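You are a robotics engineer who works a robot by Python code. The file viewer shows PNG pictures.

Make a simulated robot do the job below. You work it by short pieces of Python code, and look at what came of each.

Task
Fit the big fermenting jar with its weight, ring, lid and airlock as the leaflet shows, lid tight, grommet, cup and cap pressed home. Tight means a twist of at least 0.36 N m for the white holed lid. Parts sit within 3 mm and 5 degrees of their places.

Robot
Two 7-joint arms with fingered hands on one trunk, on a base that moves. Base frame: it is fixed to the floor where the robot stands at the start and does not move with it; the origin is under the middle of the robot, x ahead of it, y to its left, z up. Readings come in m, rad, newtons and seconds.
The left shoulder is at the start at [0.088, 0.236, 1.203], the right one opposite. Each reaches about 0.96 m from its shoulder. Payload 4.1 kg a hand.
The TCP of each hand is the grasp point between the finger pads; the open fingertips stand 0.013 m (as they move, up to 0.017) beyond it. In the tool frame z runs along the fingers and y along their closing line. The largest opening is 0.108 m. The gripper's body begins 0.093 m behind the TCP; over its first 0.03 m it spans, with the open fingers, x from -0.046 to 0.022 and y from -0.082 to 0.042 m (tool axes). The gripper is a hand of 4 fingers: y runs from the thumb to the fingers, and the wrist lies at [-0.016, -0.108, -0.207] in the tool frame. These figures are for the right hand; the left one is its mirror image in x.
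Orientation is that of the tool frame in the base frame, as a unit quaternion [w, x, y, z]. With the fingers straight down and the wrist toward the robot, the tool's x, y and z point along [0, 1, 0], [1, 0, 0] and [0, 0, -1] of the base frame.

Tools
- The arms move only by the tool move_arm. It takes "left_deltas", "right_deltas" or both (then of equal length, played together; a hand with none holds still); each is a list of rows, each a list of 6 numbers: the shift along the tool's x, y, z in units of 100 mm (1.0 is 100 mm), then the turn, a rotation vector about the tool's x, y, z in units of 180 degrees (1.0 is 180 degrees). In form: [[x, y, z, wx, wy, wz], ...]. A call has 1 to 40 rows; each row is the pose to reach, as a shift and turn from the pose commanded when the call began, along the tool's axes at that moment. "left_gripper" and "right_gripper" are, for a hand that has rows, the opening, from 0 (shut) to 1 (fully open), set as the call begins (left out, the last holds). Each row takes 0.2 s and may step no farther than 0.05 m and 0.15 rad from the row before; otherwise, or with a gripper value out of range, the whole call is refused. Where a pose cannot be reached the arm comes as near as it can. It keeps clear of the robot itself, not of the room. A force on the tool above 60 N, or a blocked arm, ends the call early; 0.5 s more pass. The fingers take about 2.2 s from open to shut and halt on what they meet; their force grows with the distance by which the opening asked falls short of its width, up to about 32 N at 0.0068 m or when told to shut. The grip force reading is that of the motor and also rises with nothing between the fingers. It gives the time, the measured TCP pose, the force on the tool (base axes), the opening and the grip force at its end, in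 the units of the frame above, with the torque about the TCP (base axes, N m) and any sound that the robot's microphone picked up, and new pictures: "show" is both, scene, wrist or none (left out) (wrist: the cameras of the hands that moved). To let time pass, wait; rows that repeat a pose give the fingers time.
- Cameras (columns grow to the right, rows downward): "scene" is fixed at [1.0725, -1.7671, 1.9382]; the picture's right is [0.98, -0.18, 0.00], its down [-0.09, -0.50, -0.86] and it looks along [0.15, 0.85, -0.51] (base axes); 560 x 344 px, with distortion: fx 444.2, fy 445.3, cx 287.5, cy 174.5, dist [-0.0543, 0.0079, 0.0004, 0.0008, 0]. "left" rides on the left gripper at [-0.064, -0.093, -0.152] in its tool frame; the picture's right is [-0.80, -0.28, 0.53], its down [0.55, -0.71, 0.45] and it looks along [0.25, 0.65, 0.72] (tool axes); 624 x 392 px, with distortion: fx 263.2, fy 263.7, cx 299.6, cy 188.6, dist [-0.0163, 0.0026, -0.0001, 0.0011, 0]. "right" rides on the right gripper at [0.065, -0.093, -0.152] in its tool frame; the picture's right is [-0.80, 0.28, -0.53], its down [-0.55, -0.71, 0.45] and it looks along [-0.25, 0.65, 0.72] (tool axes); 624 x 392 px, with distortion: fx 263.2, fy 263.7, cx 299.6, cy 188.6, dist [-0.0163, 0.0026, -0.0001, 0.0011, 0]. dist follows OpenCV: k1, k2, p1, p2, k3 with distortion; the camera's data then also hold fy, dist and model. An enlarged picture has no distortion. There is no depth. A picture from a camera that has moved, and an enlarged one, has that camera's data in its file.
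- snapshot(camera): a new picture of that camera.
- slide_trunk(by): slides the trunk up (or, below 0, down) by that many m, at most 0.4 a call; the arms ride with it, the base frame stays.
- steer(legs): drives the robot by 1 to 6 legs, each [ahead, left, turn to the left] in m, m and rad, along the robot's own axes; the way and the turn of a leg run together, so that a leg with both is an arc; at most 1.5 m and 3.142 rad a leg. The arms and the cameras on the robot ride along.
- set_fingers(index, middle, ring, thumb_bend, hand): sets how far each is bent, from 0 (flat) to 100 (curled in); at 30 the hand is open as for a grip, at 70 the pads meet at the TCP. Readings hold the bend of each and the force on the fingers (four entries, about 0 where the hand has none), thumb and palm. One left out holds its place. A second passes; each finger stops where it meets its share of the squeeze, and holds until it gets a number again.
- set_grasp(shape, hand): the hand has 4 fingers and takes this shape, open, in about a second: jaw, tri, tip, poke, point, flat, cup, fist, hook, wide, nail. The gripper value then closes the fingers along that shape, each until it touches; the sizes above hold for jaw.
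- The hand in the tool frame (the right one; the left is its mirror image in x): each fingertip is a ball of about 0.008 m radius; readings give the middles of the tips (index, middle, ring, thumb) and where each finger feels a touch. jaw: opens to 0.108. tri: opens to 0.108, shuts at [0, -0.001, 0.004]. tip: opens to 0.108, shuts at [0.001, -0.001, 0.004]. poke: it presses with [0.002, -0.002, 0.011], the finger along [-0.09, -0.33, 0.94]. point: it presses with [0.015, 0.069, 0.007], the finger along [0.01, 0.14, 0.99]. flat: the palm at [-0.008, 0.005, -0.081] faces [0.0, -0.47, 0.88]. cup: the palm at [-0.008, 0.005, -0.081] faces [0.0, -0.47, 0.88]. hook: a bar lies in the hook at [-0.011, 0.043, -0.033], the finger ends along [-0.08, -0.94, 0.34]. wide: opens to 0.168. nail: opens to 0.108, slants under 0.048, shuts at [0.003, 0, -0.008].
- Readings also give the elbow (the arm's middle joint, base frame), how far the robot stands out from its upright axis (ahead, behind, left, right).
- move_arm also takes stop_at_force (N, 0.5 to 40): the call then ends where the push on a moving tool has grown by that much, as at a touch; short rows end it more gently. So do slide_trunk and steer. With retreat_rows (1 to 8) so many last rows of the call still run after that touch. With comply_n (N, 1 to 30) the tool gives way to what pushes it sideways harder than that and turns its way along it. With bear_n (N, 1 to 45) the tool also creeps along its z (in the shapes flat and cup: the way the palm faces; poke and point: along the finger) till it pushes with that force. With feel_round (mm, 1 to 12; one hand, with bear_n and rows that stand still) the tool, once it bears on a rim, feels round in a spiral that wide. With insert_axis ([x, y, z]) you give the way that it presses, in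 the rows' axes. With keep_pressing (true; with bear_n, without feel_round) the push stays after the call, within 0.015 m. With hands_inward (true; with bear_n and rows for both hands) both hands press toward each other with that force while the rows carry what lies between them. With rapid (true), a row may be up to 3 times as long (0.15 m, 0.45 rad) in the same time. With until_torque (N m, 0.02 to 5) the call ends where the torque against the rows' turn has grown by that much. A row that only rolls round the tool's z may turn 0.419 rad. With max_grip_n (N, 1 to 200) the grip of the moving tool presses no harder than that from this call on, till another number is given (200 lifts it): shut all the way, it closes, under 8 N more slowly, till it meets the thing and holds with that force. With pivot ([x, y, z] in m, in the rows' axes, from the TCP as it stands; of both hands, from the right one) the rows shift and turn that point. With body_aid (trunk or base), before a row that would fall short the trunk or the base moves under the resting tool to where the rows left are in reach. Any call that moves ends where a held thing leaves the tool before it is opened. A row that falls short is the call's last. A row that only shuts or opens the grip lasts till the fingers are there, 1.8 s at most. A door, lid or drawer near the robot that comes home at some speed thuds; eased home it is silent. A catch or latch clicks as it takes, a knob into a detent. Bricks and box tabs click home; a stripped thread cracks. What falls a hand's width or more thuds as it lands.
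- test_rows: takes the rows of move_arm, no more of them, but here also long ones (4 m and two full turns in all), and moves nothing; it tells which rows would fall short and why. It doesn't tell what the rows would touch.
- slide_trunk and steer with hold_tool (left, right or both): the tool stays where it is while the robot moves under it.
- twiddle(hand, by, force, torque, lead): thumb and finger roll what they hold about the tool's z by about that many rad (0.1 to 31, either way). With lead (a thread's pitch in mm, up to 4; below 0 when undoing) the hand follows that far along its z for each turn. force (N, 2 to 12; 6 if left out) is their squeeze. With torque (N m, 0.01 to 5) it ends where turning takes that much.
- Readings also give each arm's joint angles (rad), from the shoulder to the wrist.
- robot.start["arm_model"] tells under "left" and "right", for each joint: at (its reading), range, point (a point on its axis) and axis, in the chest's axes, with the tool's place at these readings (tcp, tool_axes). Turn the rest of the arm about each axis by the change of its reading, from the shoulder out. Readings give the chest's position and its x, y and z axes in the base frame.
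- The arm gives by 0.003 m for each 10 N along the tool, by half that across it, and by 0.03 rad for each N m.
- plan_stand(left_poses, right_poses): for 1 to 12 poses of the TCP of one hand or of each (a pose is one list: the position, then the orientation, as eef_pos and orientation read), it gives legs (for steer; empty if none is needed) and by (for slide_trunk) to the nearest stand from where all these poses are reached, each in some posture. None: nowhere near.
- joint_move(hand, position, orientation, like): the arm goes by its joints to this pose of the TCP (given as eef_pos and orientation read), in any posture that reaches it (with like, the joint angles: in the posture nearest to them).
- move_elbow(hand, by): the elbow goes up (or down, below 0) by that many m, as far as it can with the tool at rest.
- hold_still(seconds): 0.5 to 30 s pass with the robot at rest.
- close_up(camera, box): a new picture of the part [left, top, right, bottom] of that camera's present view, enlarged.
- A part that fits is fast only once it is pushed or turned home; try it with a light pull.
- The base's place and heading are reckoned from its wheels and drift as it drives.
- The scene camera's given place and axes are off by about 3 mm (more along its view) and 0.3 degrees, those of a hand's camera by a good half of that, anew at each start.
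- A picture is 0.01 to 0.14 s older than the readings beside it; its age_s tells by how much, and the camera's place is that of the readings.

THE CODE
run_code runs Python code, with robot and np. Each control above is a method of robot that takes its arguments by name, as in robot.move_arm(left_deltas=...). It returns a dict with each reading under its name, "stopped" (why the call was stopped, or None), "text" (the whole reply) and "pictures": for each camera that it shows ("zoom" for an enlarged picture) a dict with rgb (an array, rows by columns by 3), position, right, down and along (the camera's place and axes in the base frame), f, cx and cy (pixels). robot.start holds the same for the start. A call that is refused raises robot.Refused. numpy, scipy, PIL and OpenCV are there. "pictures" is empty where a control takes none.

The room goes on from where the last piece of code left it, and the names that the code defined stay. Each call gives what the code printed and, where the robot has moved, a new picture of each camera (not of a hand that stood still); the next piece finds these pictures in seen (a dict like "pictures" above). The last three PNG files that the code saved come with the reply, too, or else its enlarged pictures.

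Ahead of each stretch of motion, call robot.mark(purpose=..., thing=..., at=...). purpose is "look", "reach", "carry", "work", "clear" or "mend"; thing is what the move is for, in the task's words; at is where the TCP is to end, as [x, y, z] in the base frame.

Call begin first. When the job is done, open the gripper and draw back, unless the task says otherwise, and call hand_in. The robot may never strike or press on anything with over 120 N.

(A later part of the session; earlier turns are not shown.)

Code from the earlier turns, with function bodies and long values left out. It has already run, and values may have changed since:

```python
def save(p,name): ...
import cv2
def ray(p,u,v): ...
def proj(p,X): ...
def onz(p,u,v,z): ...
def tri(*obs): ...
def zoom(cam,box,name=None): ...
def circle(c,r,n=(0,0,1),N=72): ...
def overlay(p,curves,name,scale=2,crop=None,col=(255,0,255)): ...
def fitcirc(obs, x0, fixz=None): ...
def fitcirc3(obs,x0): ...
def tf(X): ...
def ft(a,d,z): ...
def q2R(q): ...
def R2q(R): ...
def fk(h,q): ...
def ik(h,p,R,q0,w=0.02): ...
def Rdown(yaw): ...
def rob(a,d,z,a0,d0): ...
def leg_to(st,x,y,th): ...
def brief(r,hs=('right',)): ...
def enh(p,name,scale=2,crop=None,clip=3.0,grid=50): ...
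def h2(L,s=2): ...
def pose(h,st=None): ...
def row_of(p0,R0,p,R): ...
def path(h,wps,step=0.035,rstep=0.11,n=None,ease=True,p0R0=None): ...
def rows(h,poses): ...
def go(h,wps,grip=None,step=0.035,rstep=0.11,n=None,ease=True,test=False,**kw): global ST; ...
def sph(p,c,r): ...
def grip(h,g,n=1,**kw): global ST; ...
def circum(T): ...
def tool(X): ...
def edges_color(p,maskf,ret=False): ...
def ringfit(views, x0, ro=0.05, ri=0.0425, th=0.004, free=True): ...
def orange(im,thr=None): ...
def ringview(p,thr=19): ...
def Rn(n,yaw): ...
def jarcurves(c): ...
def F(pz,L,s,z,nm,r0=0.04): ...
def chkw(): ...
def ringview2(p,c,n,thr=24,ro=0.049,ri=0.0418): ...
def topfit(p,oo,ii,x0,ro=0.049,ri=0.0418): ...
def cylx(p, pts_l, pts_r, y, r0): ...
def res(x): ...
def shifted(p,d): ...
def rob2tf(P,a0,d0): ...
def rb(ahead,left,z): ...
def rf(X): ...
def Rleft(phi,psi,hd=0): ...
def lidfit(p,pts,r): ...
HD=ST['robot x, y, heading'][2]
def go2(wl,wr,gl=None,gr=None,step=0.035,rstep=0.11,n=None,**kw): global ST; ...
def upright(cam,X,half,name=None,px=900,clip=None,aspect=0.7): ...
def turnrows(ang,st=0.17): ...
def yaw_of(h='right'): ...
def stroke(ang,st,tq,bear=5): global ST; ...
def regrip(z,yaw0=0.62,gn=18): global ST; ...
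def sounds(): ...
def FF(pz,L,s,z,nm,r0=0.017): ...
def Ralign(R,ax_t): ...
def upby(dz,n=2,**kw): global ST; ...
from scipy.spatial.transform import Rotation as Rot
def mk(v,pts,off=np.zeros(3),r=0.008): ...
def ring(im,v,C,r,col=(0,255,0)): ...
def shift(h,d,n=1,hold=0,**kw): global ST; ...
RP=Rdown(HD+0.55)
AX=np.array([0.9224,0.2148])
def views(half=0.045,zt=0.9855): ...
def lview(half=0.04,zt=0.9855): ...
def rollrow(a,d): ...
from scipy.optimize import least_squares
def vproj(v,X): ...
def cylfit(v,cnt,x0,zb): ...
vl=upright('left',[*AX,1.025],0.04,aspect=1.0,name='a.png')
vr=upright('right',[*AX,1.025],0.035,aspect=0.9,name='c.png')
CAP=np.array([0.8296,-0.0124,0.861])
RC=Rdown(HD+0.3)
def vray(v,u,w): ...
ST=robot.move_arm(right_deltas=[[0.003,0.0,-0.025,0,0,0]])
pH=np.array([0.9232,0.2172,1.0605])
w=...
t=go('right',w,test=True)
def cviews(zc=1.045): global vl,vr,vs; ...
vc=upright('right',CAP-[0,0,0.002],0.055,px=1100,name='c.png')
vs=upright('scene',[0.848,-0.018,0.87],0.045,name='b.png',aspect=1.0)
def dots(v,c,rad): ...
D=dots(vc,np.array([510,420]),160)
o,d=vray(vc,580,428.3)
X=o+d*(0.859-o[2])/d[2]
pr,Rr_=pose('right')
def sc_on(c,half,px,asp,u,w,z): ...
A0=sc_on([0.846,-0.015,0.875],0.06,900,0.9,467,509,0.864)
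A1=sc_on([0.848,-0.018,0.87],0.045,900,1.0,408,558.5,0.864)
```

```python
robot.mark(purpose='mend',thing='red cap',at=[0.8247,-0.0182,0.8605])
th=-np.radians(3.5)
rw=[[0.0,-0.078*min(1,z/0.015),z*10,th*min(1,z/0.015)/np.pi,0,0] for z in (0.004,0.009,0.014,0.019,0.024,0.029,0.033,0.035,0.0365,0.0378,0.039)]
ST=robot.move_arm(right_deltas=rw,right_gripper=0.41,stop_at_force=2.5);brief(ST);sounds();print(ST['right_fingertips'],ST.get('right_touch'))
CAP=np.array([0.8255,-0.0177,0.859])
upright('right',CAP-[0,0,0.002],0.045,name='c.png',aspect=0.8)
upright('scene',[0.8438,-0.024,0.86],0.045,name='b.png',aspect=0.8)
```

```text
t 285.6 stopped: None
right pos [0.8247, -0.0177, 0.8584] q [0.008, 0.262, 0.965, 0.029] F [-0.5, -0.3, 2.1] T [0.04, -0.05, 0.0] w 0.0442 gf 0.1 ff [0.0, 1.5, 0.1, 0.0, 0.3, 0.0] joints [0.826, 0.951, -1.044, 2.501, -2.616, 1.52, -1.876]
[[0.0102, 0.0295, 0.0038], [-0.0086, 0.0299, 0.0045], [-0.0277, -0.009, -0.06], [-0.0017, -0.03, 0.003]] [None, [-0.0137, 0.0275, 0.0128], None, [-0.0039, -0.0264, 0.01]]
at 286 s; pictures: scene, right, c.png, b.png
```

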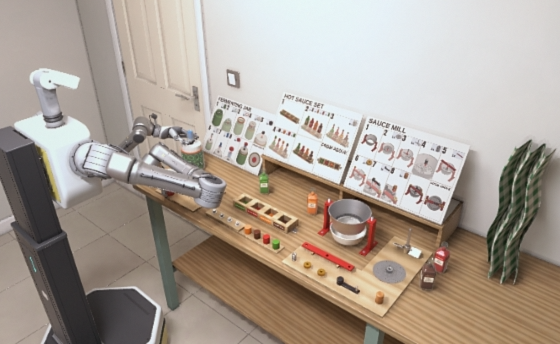

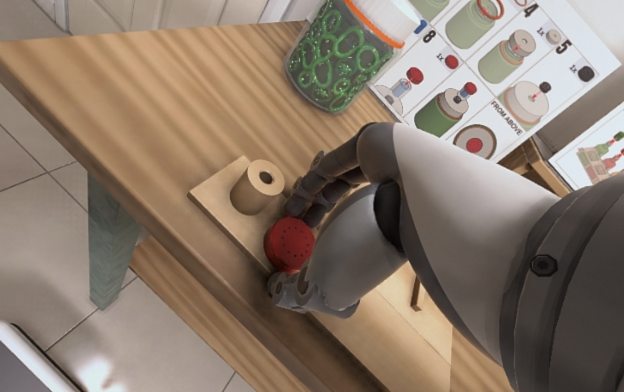

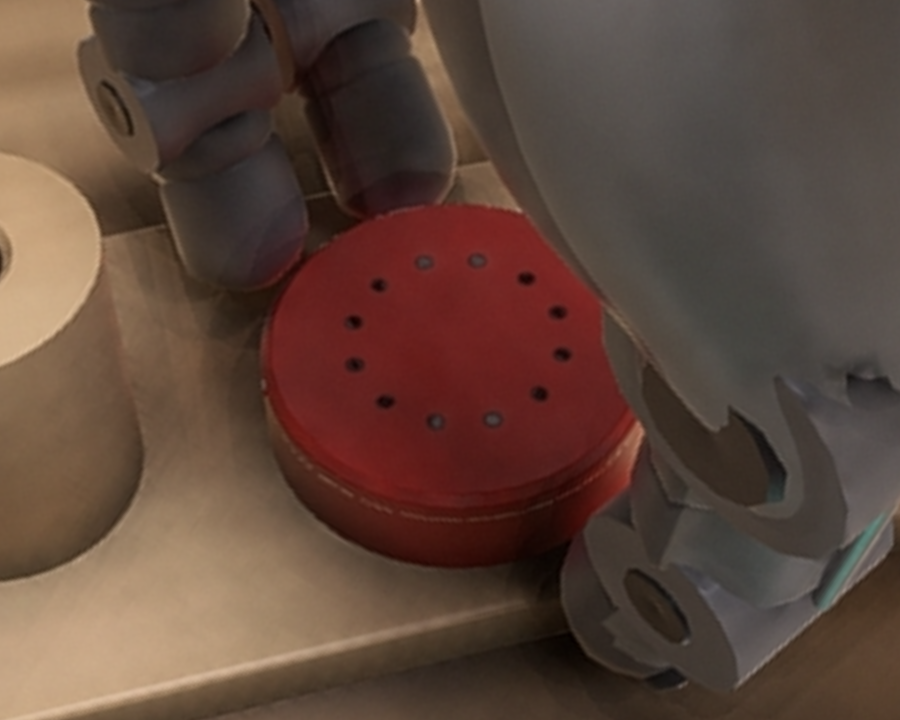

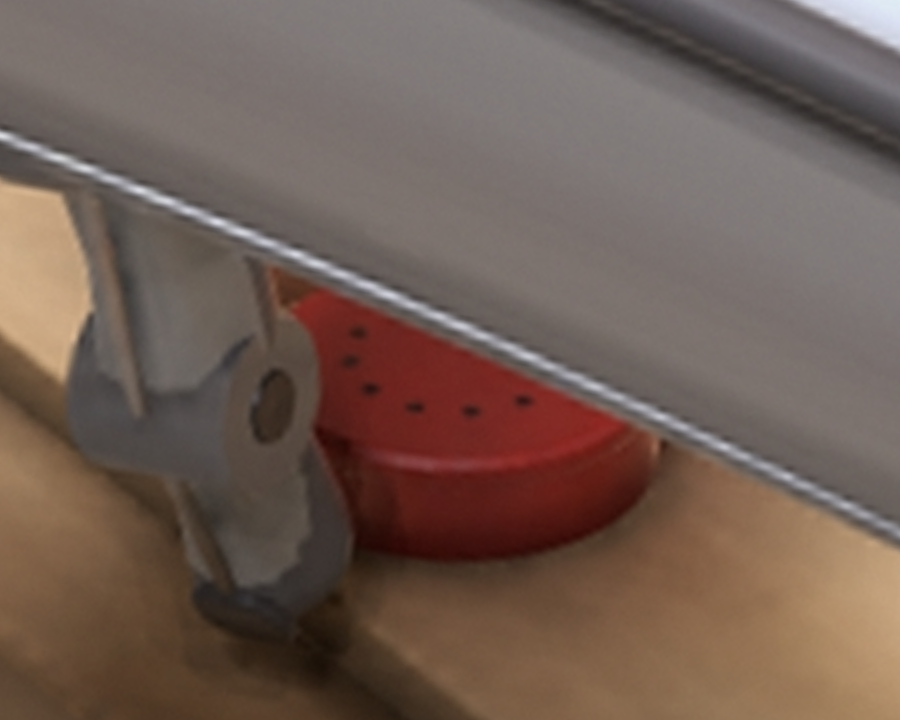

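```python
print(ST['right_elbow'])
ST=robot.move_arm(right_deltas=[[0,0.003,-0.013,np.radians(1.8)/np.pi,0,0]]);brief(ST);print(ST.get('right_touch'))
grip('right',0.0,max_grip_n=10);sounds();print(ST.get('right_touch'),ST['right_elbow'])
upright('right',CAP-[0,0,0.002],0.045,name='c.png',aspect=0.8)
upright('scene',[0.8438,-0.024,0.86],0.045,name='b.png',aspect=0.8)
```

```text
[1.0212, -0.3574, 1.0596]
t 286.2 stopped: None
right pos [0.8253, -0.0191, 0.8607] q [0.005, 0.262, 0.965, 0.014] F [0.3, 0.8, 0.1] T [-0.01, 0.01, -0.01] w 0.0443 gf 0.1 ff [0.0, 0.3, 0.1, 0.0, 0.0, 0.1] joints [0.84, 0.948, -1.038, 2.485, -2.574, 1.525, -1.883]
None
t 287.7 stopped: None
right pos [0.8251, -0.0189, 0.8611] q [0.004, 0.262, 0.965, 0.016] F [-0.5, -0.1, 0.9] T [0.01, -0.02, -0.01] w 0.0333 gf 7.9 ff [3.5, 4.5, 0.0, 0.1, 7.3, 0.1] joints [0.84, 0.948, -1.038, 2.485, -2.574, 1.525, -1.883]
[[0.0103, 0.0241, 0.0039], [-0.009, 0.0235, 0.0038], [-0.0268, -0.0083, -0.0659], [-0.0016, -0.0253, 0.0034]]
>> left_mean force: [0.83, 0.26, 1.56]
>> right_mean force: [-0.16, -0.05, 0.54]
[[0.0075, 0.0196, 0.004], [-0.0072, 0.0198, 0.0062], None, [-0.0016, -0.0202, 0.0048]] [1.0222, -0.3549, 1.0662]
at 288 s; pictures: scene, right, c.png, b.png
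```

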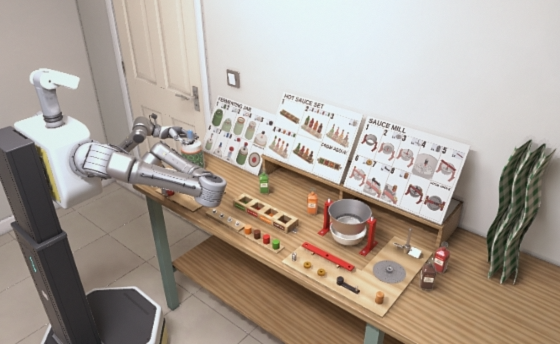

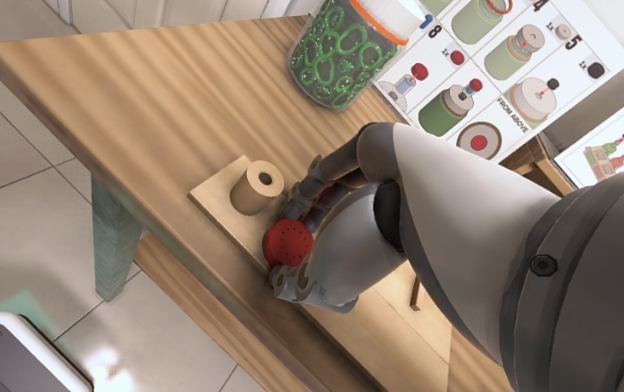

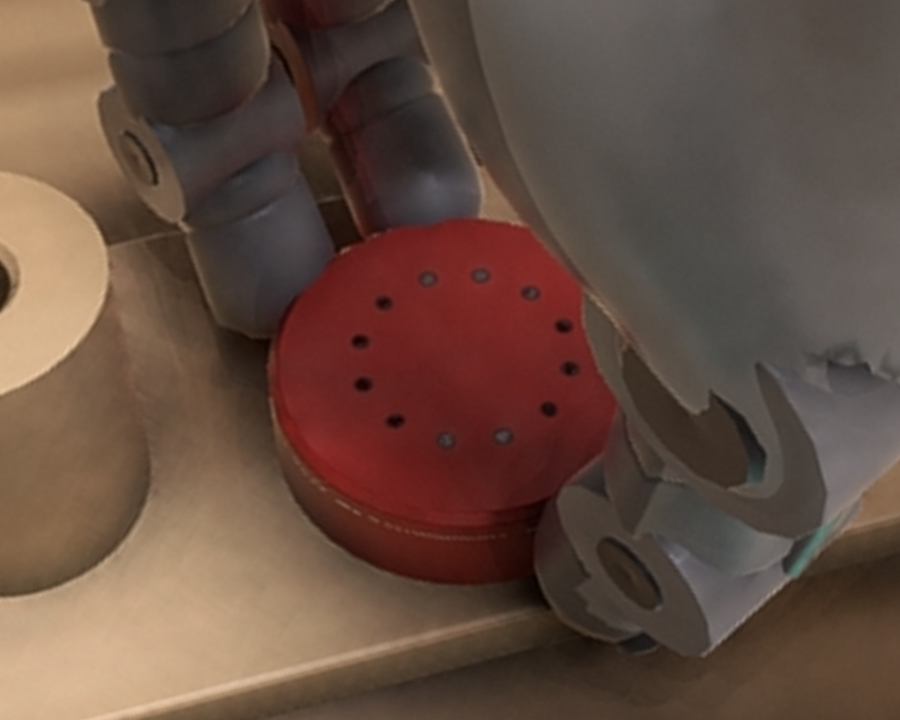

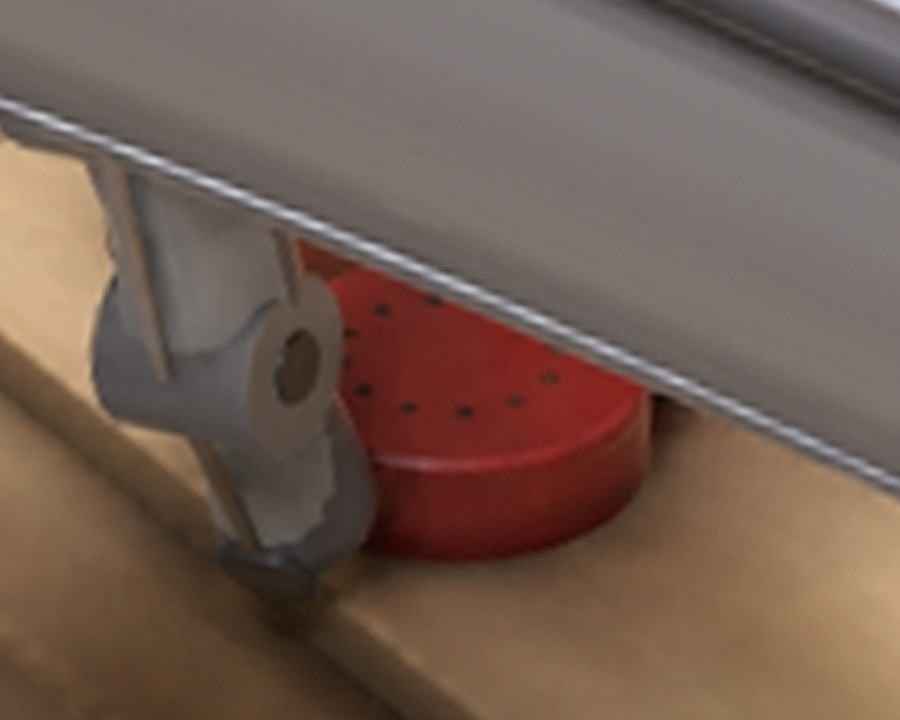

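```python
pr,R0c=pose('right')
def Rc_(dy): return Rot.from_rotvec([0,0,dy]).as_matrix()@R0c
pH=np.array([0.9232,0.2172,1.0595])
w=[(pr+[0,0,0.035],R0c),(np.array([0.862,0.04,1.01]),Rc_(0.07)),(np.array([0.912,0.170,1.078]),Rc_(0.22)),(pH+[0,-0.001,0.008],Rc_(0.25)),(pH,Rc_(0.25))]
P=[(pr+[0,0,0.003],R0c)]+path('right',w,p0R0=(pr+[0,0,0.003],R0c))
rw=rows('right',P)
t=robot.test_rows(right_deltas=rw);print(t['text'])
if 'every row is in reach' in t['text']:
    robot.mark(purpose='carry',thing='red cap',at=[0.9232,0.2172,1.046])
    ST=robot.move_arm(right_deltas=rw);brief(ST);sounds();print(ST['left_contact_force'],ST['left_finger forces'],ST['right_fingertips'],ST.get('right_touch'),ST['right_elbow'])
    cviews()
```

```text
every row is in reach
right fingertips at the last pose, as now bent (base frame): [[0.92, 0.245, 1.054], [0.938, 0.24, 1.054], [0.946, 0.202, 1.123], [0.918, 0.195, 1.054]]
t 291.3 stopped: None
right pos [0.9224, 0.2172, 1.0575] q [0.001, 0.138, 0.99, 0.013] F [-0.2, -0.4, 0.8] T [0.01, -0.01, 0.02] w 0.0326 gf 10.8 ff [4.4, 5.1, 0.1, 0.0, 8.6, 0.0] joints [1.326, 0.719, -0.866, 1.641, -2.007, 1.333, -2.578]
[0.5, 0.7, 1.4] [5.9, 0.1, 0.0, 0.0, 5.4, 0.1] [[0.0103, 0.0241, 0.0039], [-0.009, 0.0235, 0.0038], [-0.0269, -0.0038, -0.0707], [-0.0016, -0.0253, 0.0034]] [[0.0071, 0.0188, 0.0036], [-0.0075, 0.0191, 0.004], None, [-0.0022, -0.0199, 0.0027]] [1.0275, -0.1965, 1.1786]
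at 291 s; pictures: scene, right, a.png, b.png, c.png
```

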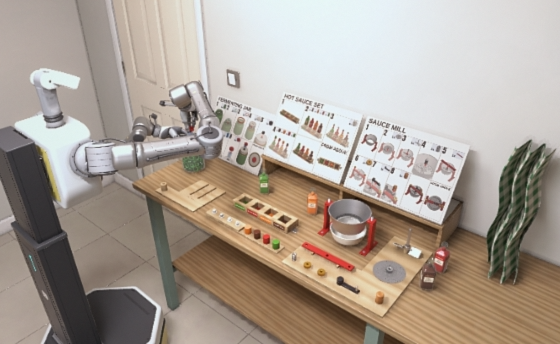

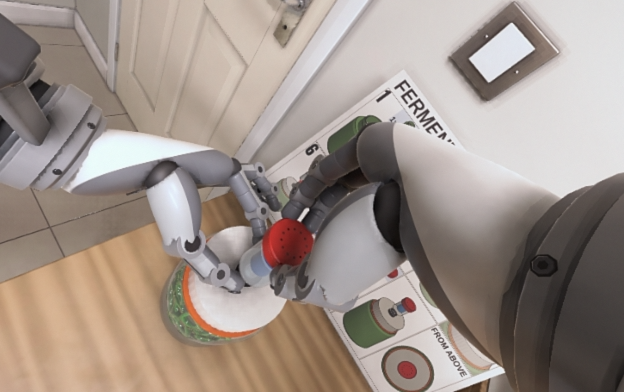

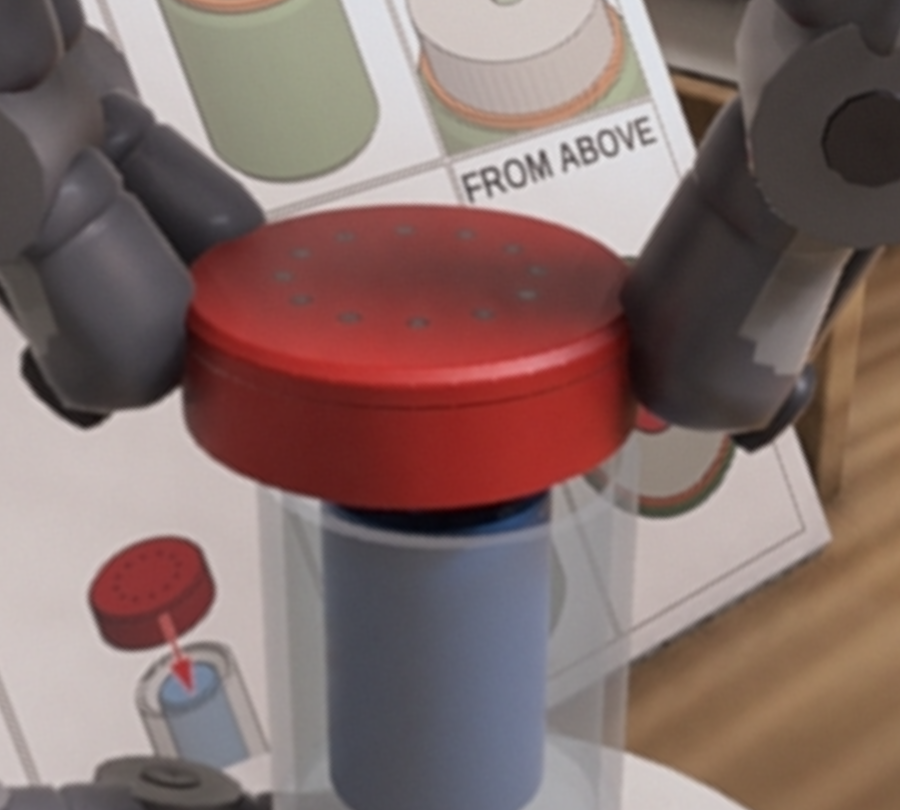

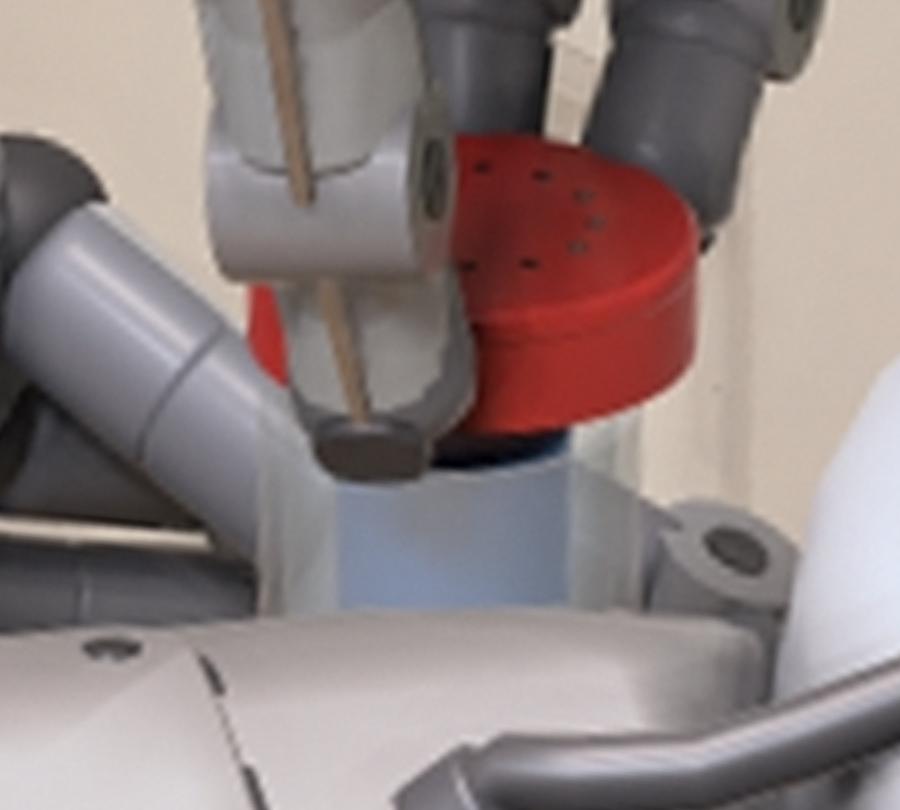

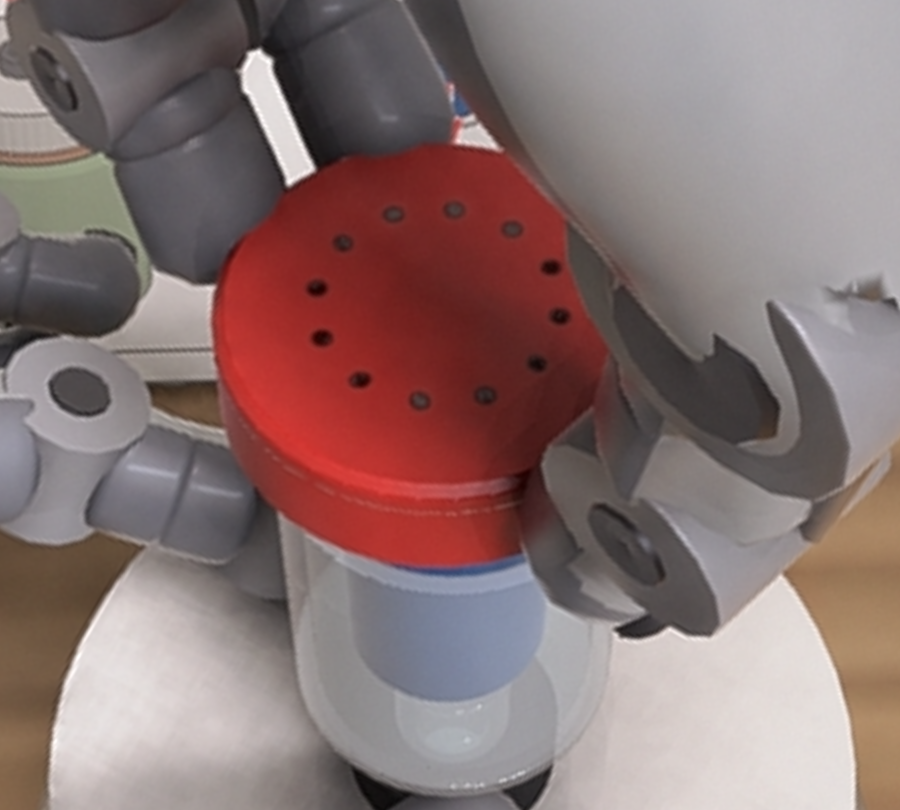

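```python
dl=np.array([(283,276),(301,254),(344,237),(404,231),(466,235),(513,249),(537,271),(527,295),(484,315),(418,323),(350,317),(301,300)],float)
dr=np.array([(393,214),(454,210),(512,230),(550,268),(560,316),(537,364),(485,396),(420,401),(360,380),(322,338),(317,288),(343,243)],float)
def ringfit(v,D,c0):
    best=None
    for ph in np.arange(0,6.28,0.5):
        def res(x):
            a=x[5]-np.arange(12)*np.pi/6;P=0.011*np.stack([np.cos(a),np.sin(a),0*a],1)
            return (vproj(v,Rot.from_rotvec([x[3],x[4],0]).apply(P)+x[:3])-D).ravel()
        r=least_squares(res,[*c0,0,0,ph],x_scale=[1e-3]*3+[.02]*3)
        if abs(r.x[3])+abs(r.x[4])<0.5 and (best is None or r.cost<best.cost): best=r
    return best.x[:3],np.degrees(best.x[3:5]),np.sqrt(2*best.cost/24)
print(ringfit(vl,dl,[0.924,0.218,1.055]));print(ringfit(vr,dr,[0.924,0.218,1.055]))
pr,Rr_=pose('right')
ds=[[-0.0010,-0.0019,-0.001],[-0.0019,-0.0036,-0.002]]
ST=robot.move_arm(right_deltas=[[*(Rr_.T@np.array(d)*10),0,0,0] for d in ds]);brief(ST);sounds()
cviews()
```

```text
(array([0.924 , 0.2181, 1.0569]), array([0.4393, 1.2852]), np.float64(0.4017745000960531))
(array([0.928 , 0.2209, 1.0492]), array([0.4944, 1.165 ]), np.float64(0.4627723387390384))
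t 292.2 stopped: None
right pos [0.9205, 0.2151, 1.0547] q [0.001, 0.138, 0.99, 0.013] F [-1.0, -0.2, 1.1] T [-0.04, 0.01, -0.01] w 0.0321 gf 10.1 ff [3.9, 5.1, 0.0, 0.1, 8.6, 0.1] joints [1.321, 0.724, -0.866, 1.655, -2.009, 1.333, -2.569]
at 292 s; pictures: scene, a.png, b.png, c.png
```

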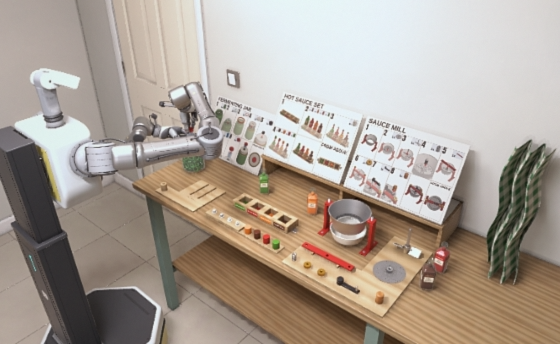

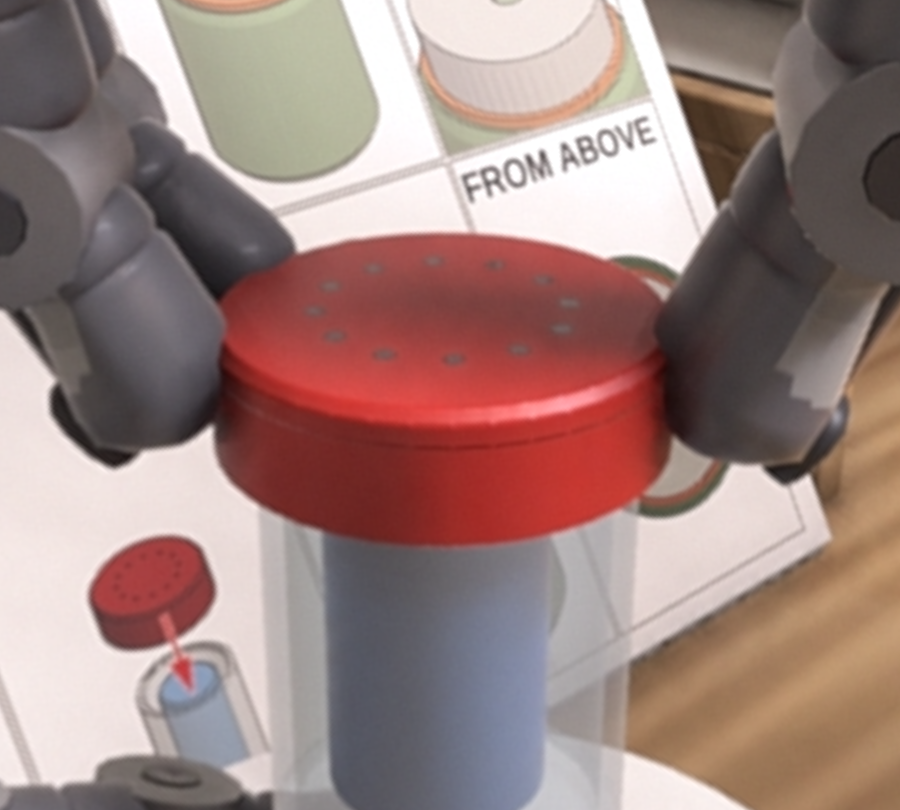

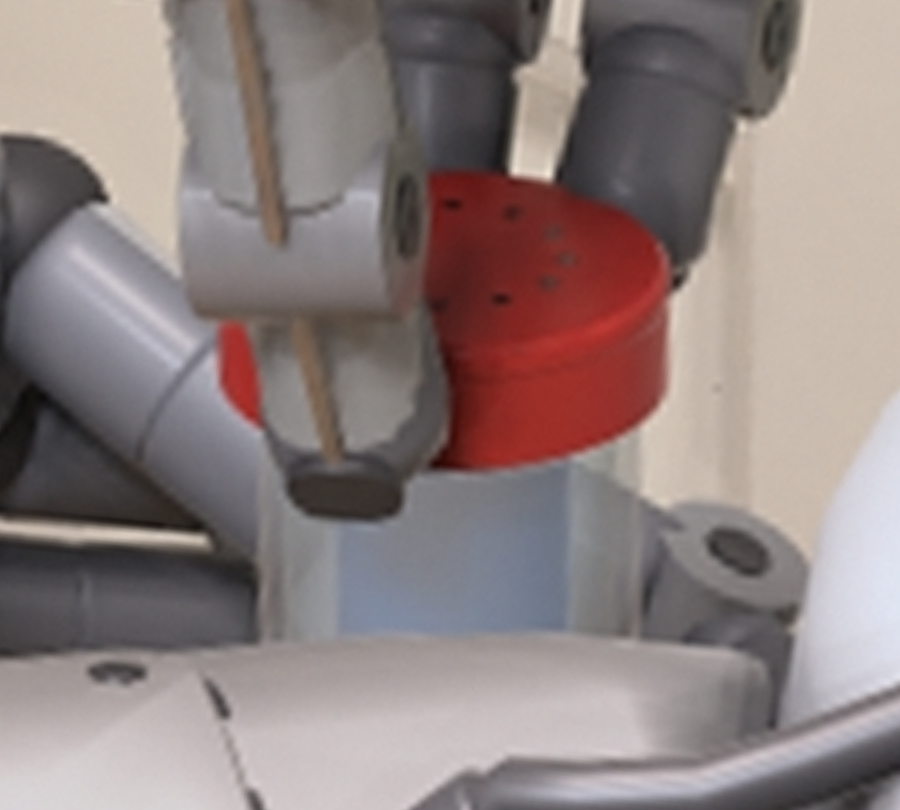

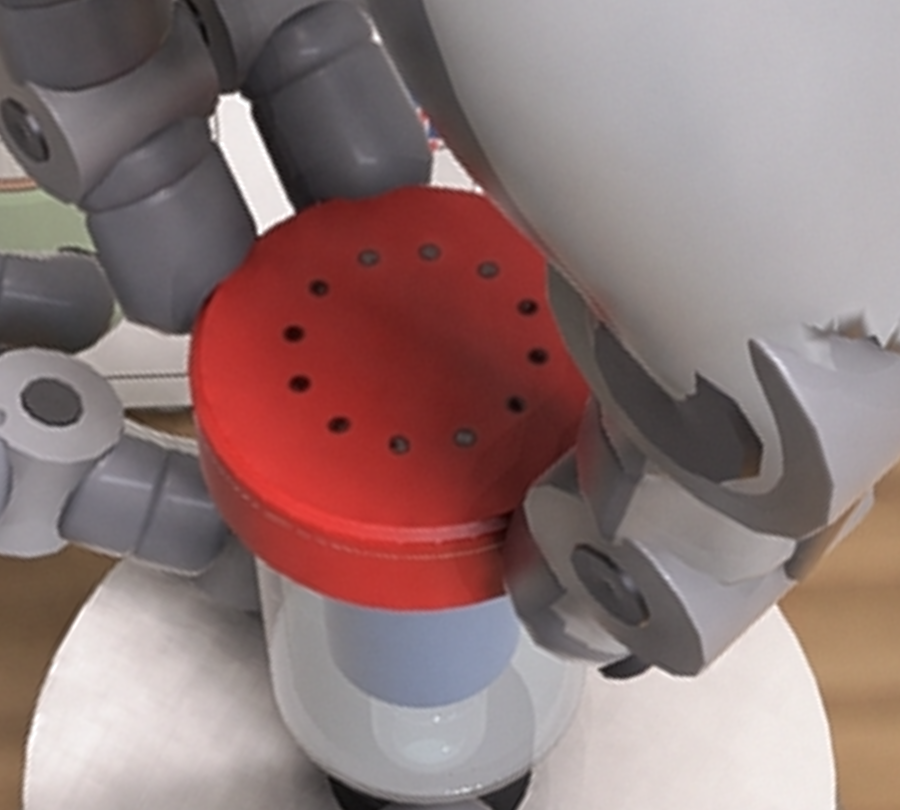

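```python
pl,Rl=pose('left')
ST=robot.move_arm(left_deltas=[[*(Rl.T@np.array([0,0,-0.0019])*10),0,0,0]]);brief(ST,('left',));sounds()
pr,Rr_=pose('right')
rv=Rr_.T@np.radians([-0.45,-1.1,0])/np.pi
ds=[[0.0005,-0.0004,-0.0006]]+[[0.0005,-0.0004,-z] for z in (0.0015,0.0025,0.0035,0.0045,0.0055,0.0065,0.0075,0.0085)]
ST=robot.move_arm(right_deltas=[[*(Rr_.T@np.array(d)*10),*rv] for d in ds],stop_at_force=2);brief(ST);sounds();print(ST['left_contact_force'],ST['left_finger forces'],ST.get('right_touch'))
cviews(1.04)
```

```text
t 292.9 stopped: None
left pos [0.915, 0.2166, 0.9824] q [0.505, 0.195, 0.81, -0.224] F [2.4, 0.6, 4.4] T [0.0, -0.03, -0.03] w 0.0199 gf 6.8 ff [7.0, 0.0, 0.0, 0.0, 6.5, 0.0] joints [0.436, 0.272, -0.461, 2.107, 0.386, -1.148, 1.625]
t 295.2 stopped: None
right pos [0.9211, 0.2154, 1.0469] q [0.011, 0.139, 0.99, 0.012] F [0.2, -0.8, -0.1] T [0.0, -0.02, 0.03] w 0.0328 gf 10.8 ff [4.5, 5.6, 0.0, 0.1, 9.1, 0.1] joints [1.318, 0.721, -0.881, 1.665, -2.033, 1.332, -2.56]
[1.5, -0.2, 4.5] [6.9, 0.1, 0.1, 0.1, 6.4, 0.0] [[0.0072, 0.0184, 0.004], [-0.0071, 0.0192, 0.0048], None, [-0.0012, -0.0185, 0.0029]]
at 295 s; pictures: scene, right, a.png, b.png, c.png
```

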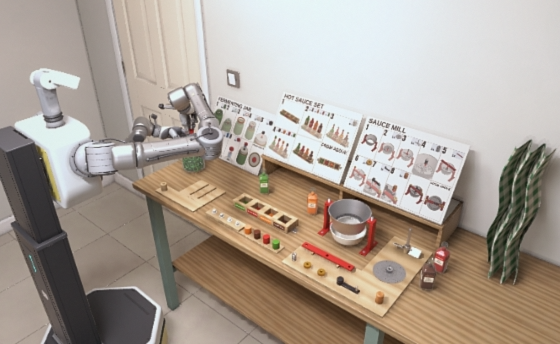

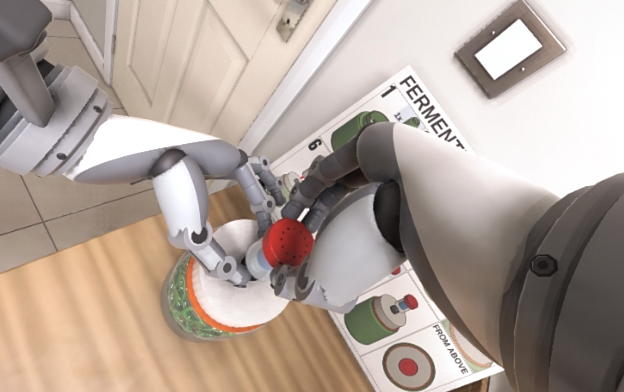

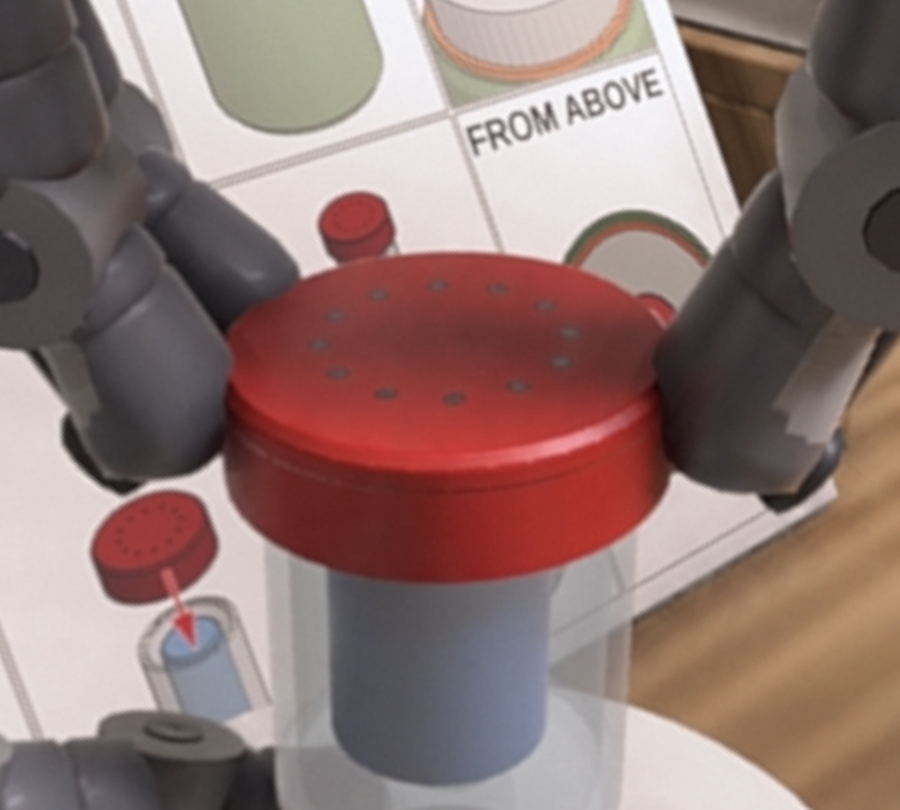

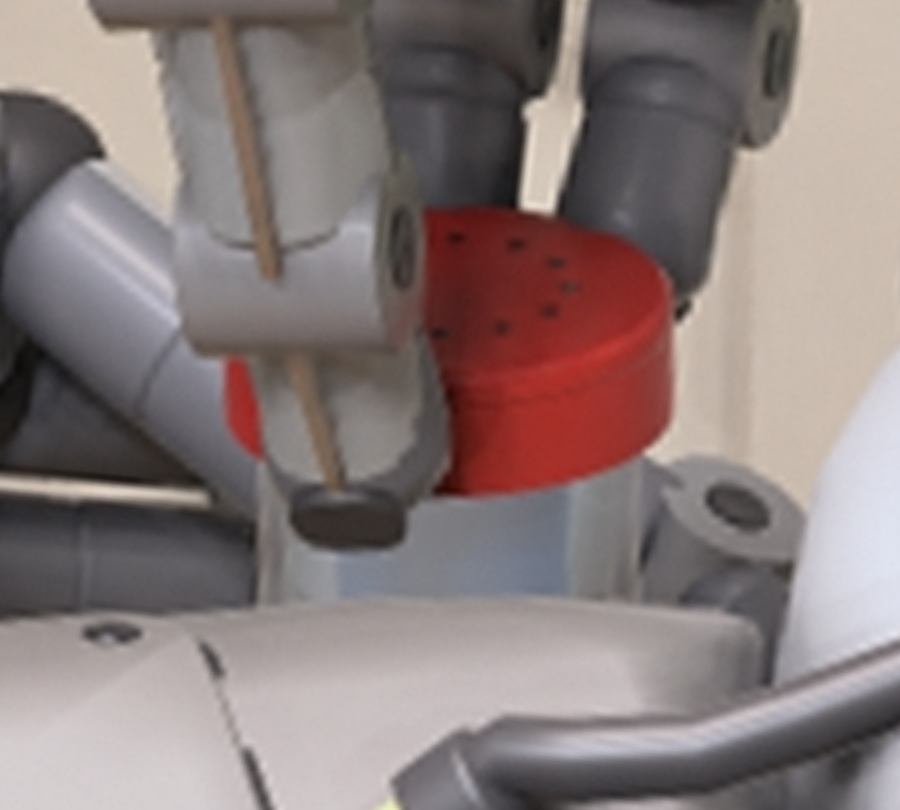

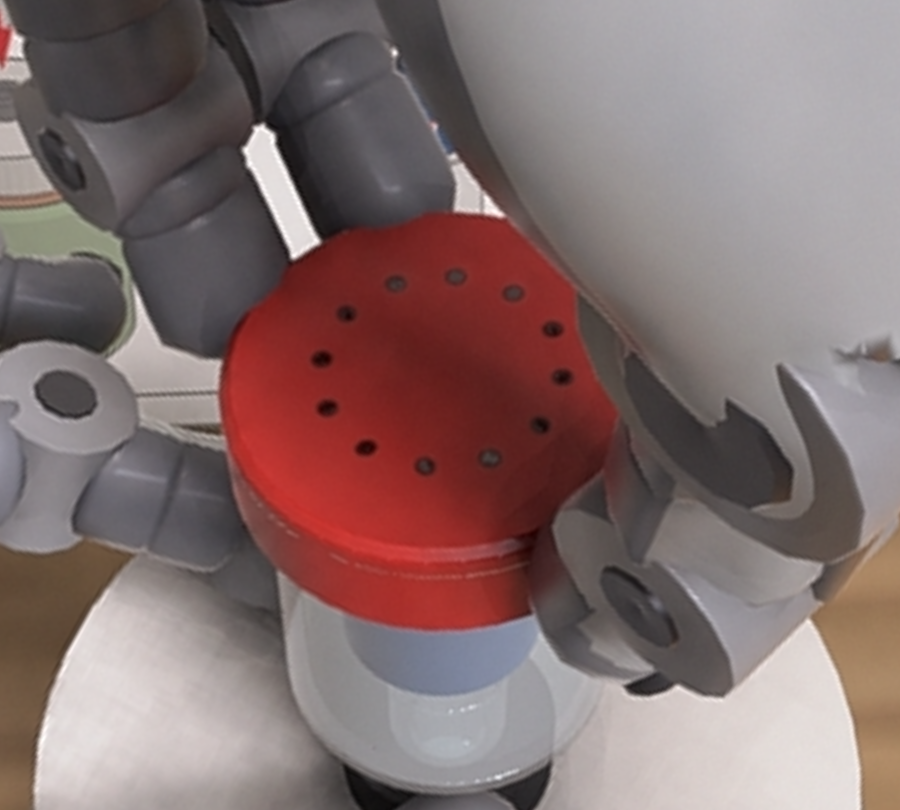

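```python
robot.mark(purpose='work',thing='red cap',at=[0.9211,0.2152,1.041])
pr,Rr_=pose('right')
zs=(0.0015,0.003,0.004,0.005,0.0058,0.0058)
ST=robot.move_arm(right_deltas=[[*(Rr_.T@np.array([0,0,-z])*10),0,0,0] for z in zs],comply_n=1.2);brief(ST);sounds();print(ST['left_contact_force'],ST['left_finger forces'],ST.get('right_touch'))
cviews(1.04)
```

```text
t 296.9 stopped: None
right pos [0.9208, 0.2146, 1.044] q [0.011, 0.139, 0.99, 0.013] F [-1.0, 0.2, 2.4] T [0.03, -0.02, 0.0] w 0.0334 gf 9.9 ff [5.0, 5.0, 0.1, 0.1, 9.4, 0.0] joints [1.314, 0.721, -0.885, 1.665, -2.039, 1.325, -2.56]
[1.6, 0.6, 4.1] [6.9, 0.1, 0.1, 0.1, 6.2, 0.0] [[0.0069, 0.0185, 0.0037], [-0.0066, 0.019, 0.003], None, [-0.0017, -0.0185, 0.0018]]
at 297 s; pictures: scene, a.png, b.png, c.png
```

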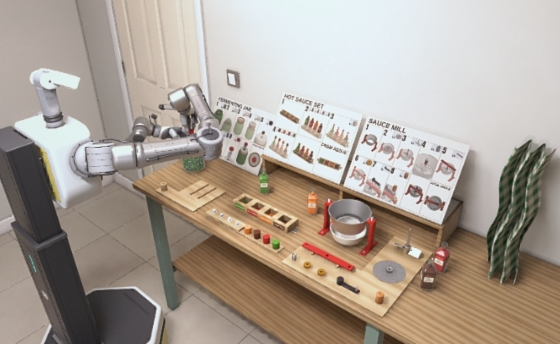

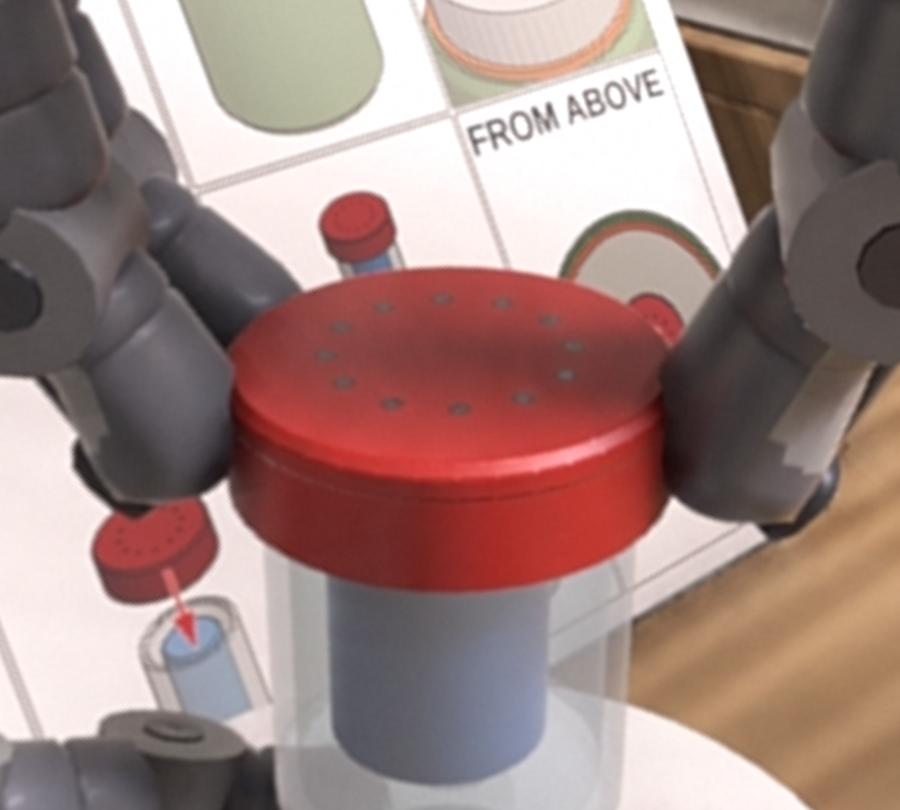

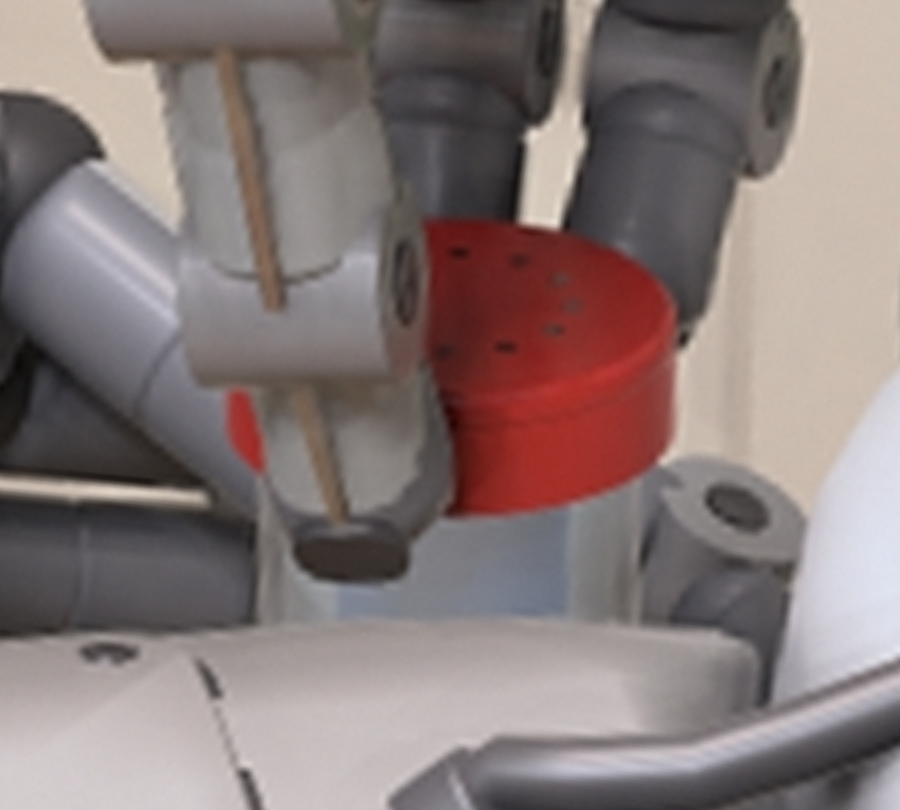

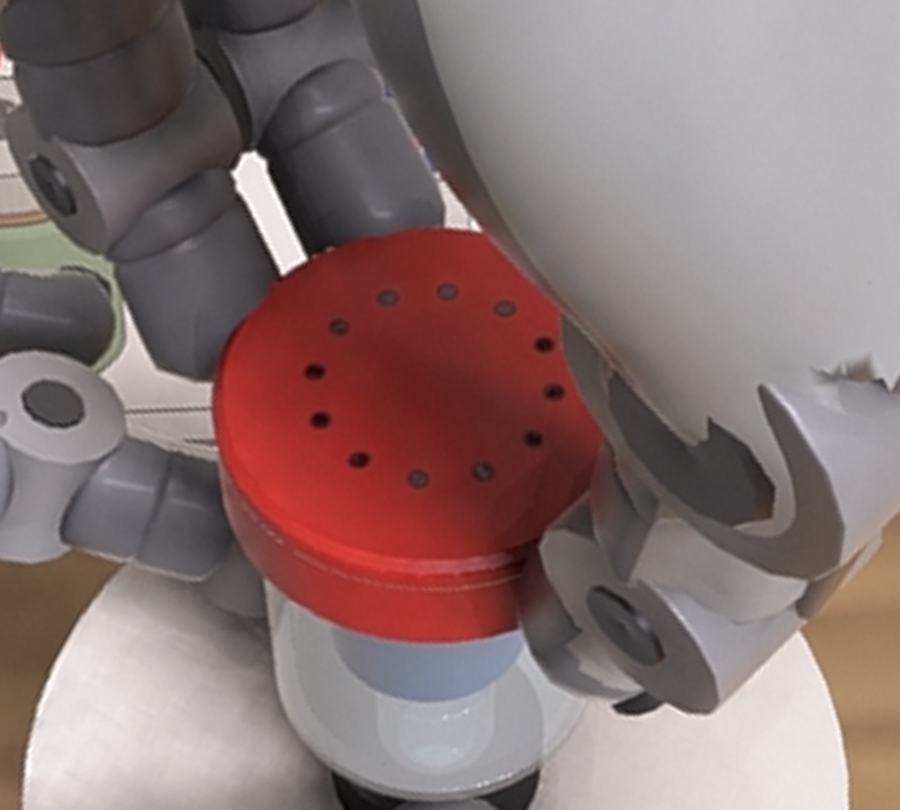

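```python
pr,Rr_=pose('right')
zs=(0.0012,0.0024,0.0036,0.0048,0.006,0.007,0.007,0.007)
ST=robot.move_arm(right_deltas=[[*(Rr_.T@np.array([0,0,-z])*10),0,0,0] for z in zs],comply_n=1.2);brief(ST);sounds();print(ST['left_contact_force'],ST['left_finger forces'],ST.get('right_touch'))
cviews(1.04)
```

```text
t 299.0 stopped: None
right pos [0.9199, 0.215, 1.0413] q [0.011, 0.139, 0.99, 0.014] F [0.6, -0.4, 5.2] T [0.02, -0.02, -0.01] w 0.0337 gf 9.3 ff [5.1, 5.2, 0.0, 0.1, 9.6, 0.0] joints [1.311, 0.723, -0.887, 1.667, -2.04, 1.319, -2.559]
>> left_mean force: [1.92, 1.0, 3.71]
>> right_mean force: [-0.07, -0.78, 7.23]
>> heard: snap
[1.1, 0.5, 3.0] [6.6, 0.1, 0.0, 0.0, 5.8, 0.0] [[0.0069, 0.0198, 0.0027], [-0.0071, 0.0191, 0.0027], None, [-0.0008, -0.0186, 0.0016]]
at 299 s; pictures: scene, a.png, b.png, c.png
```

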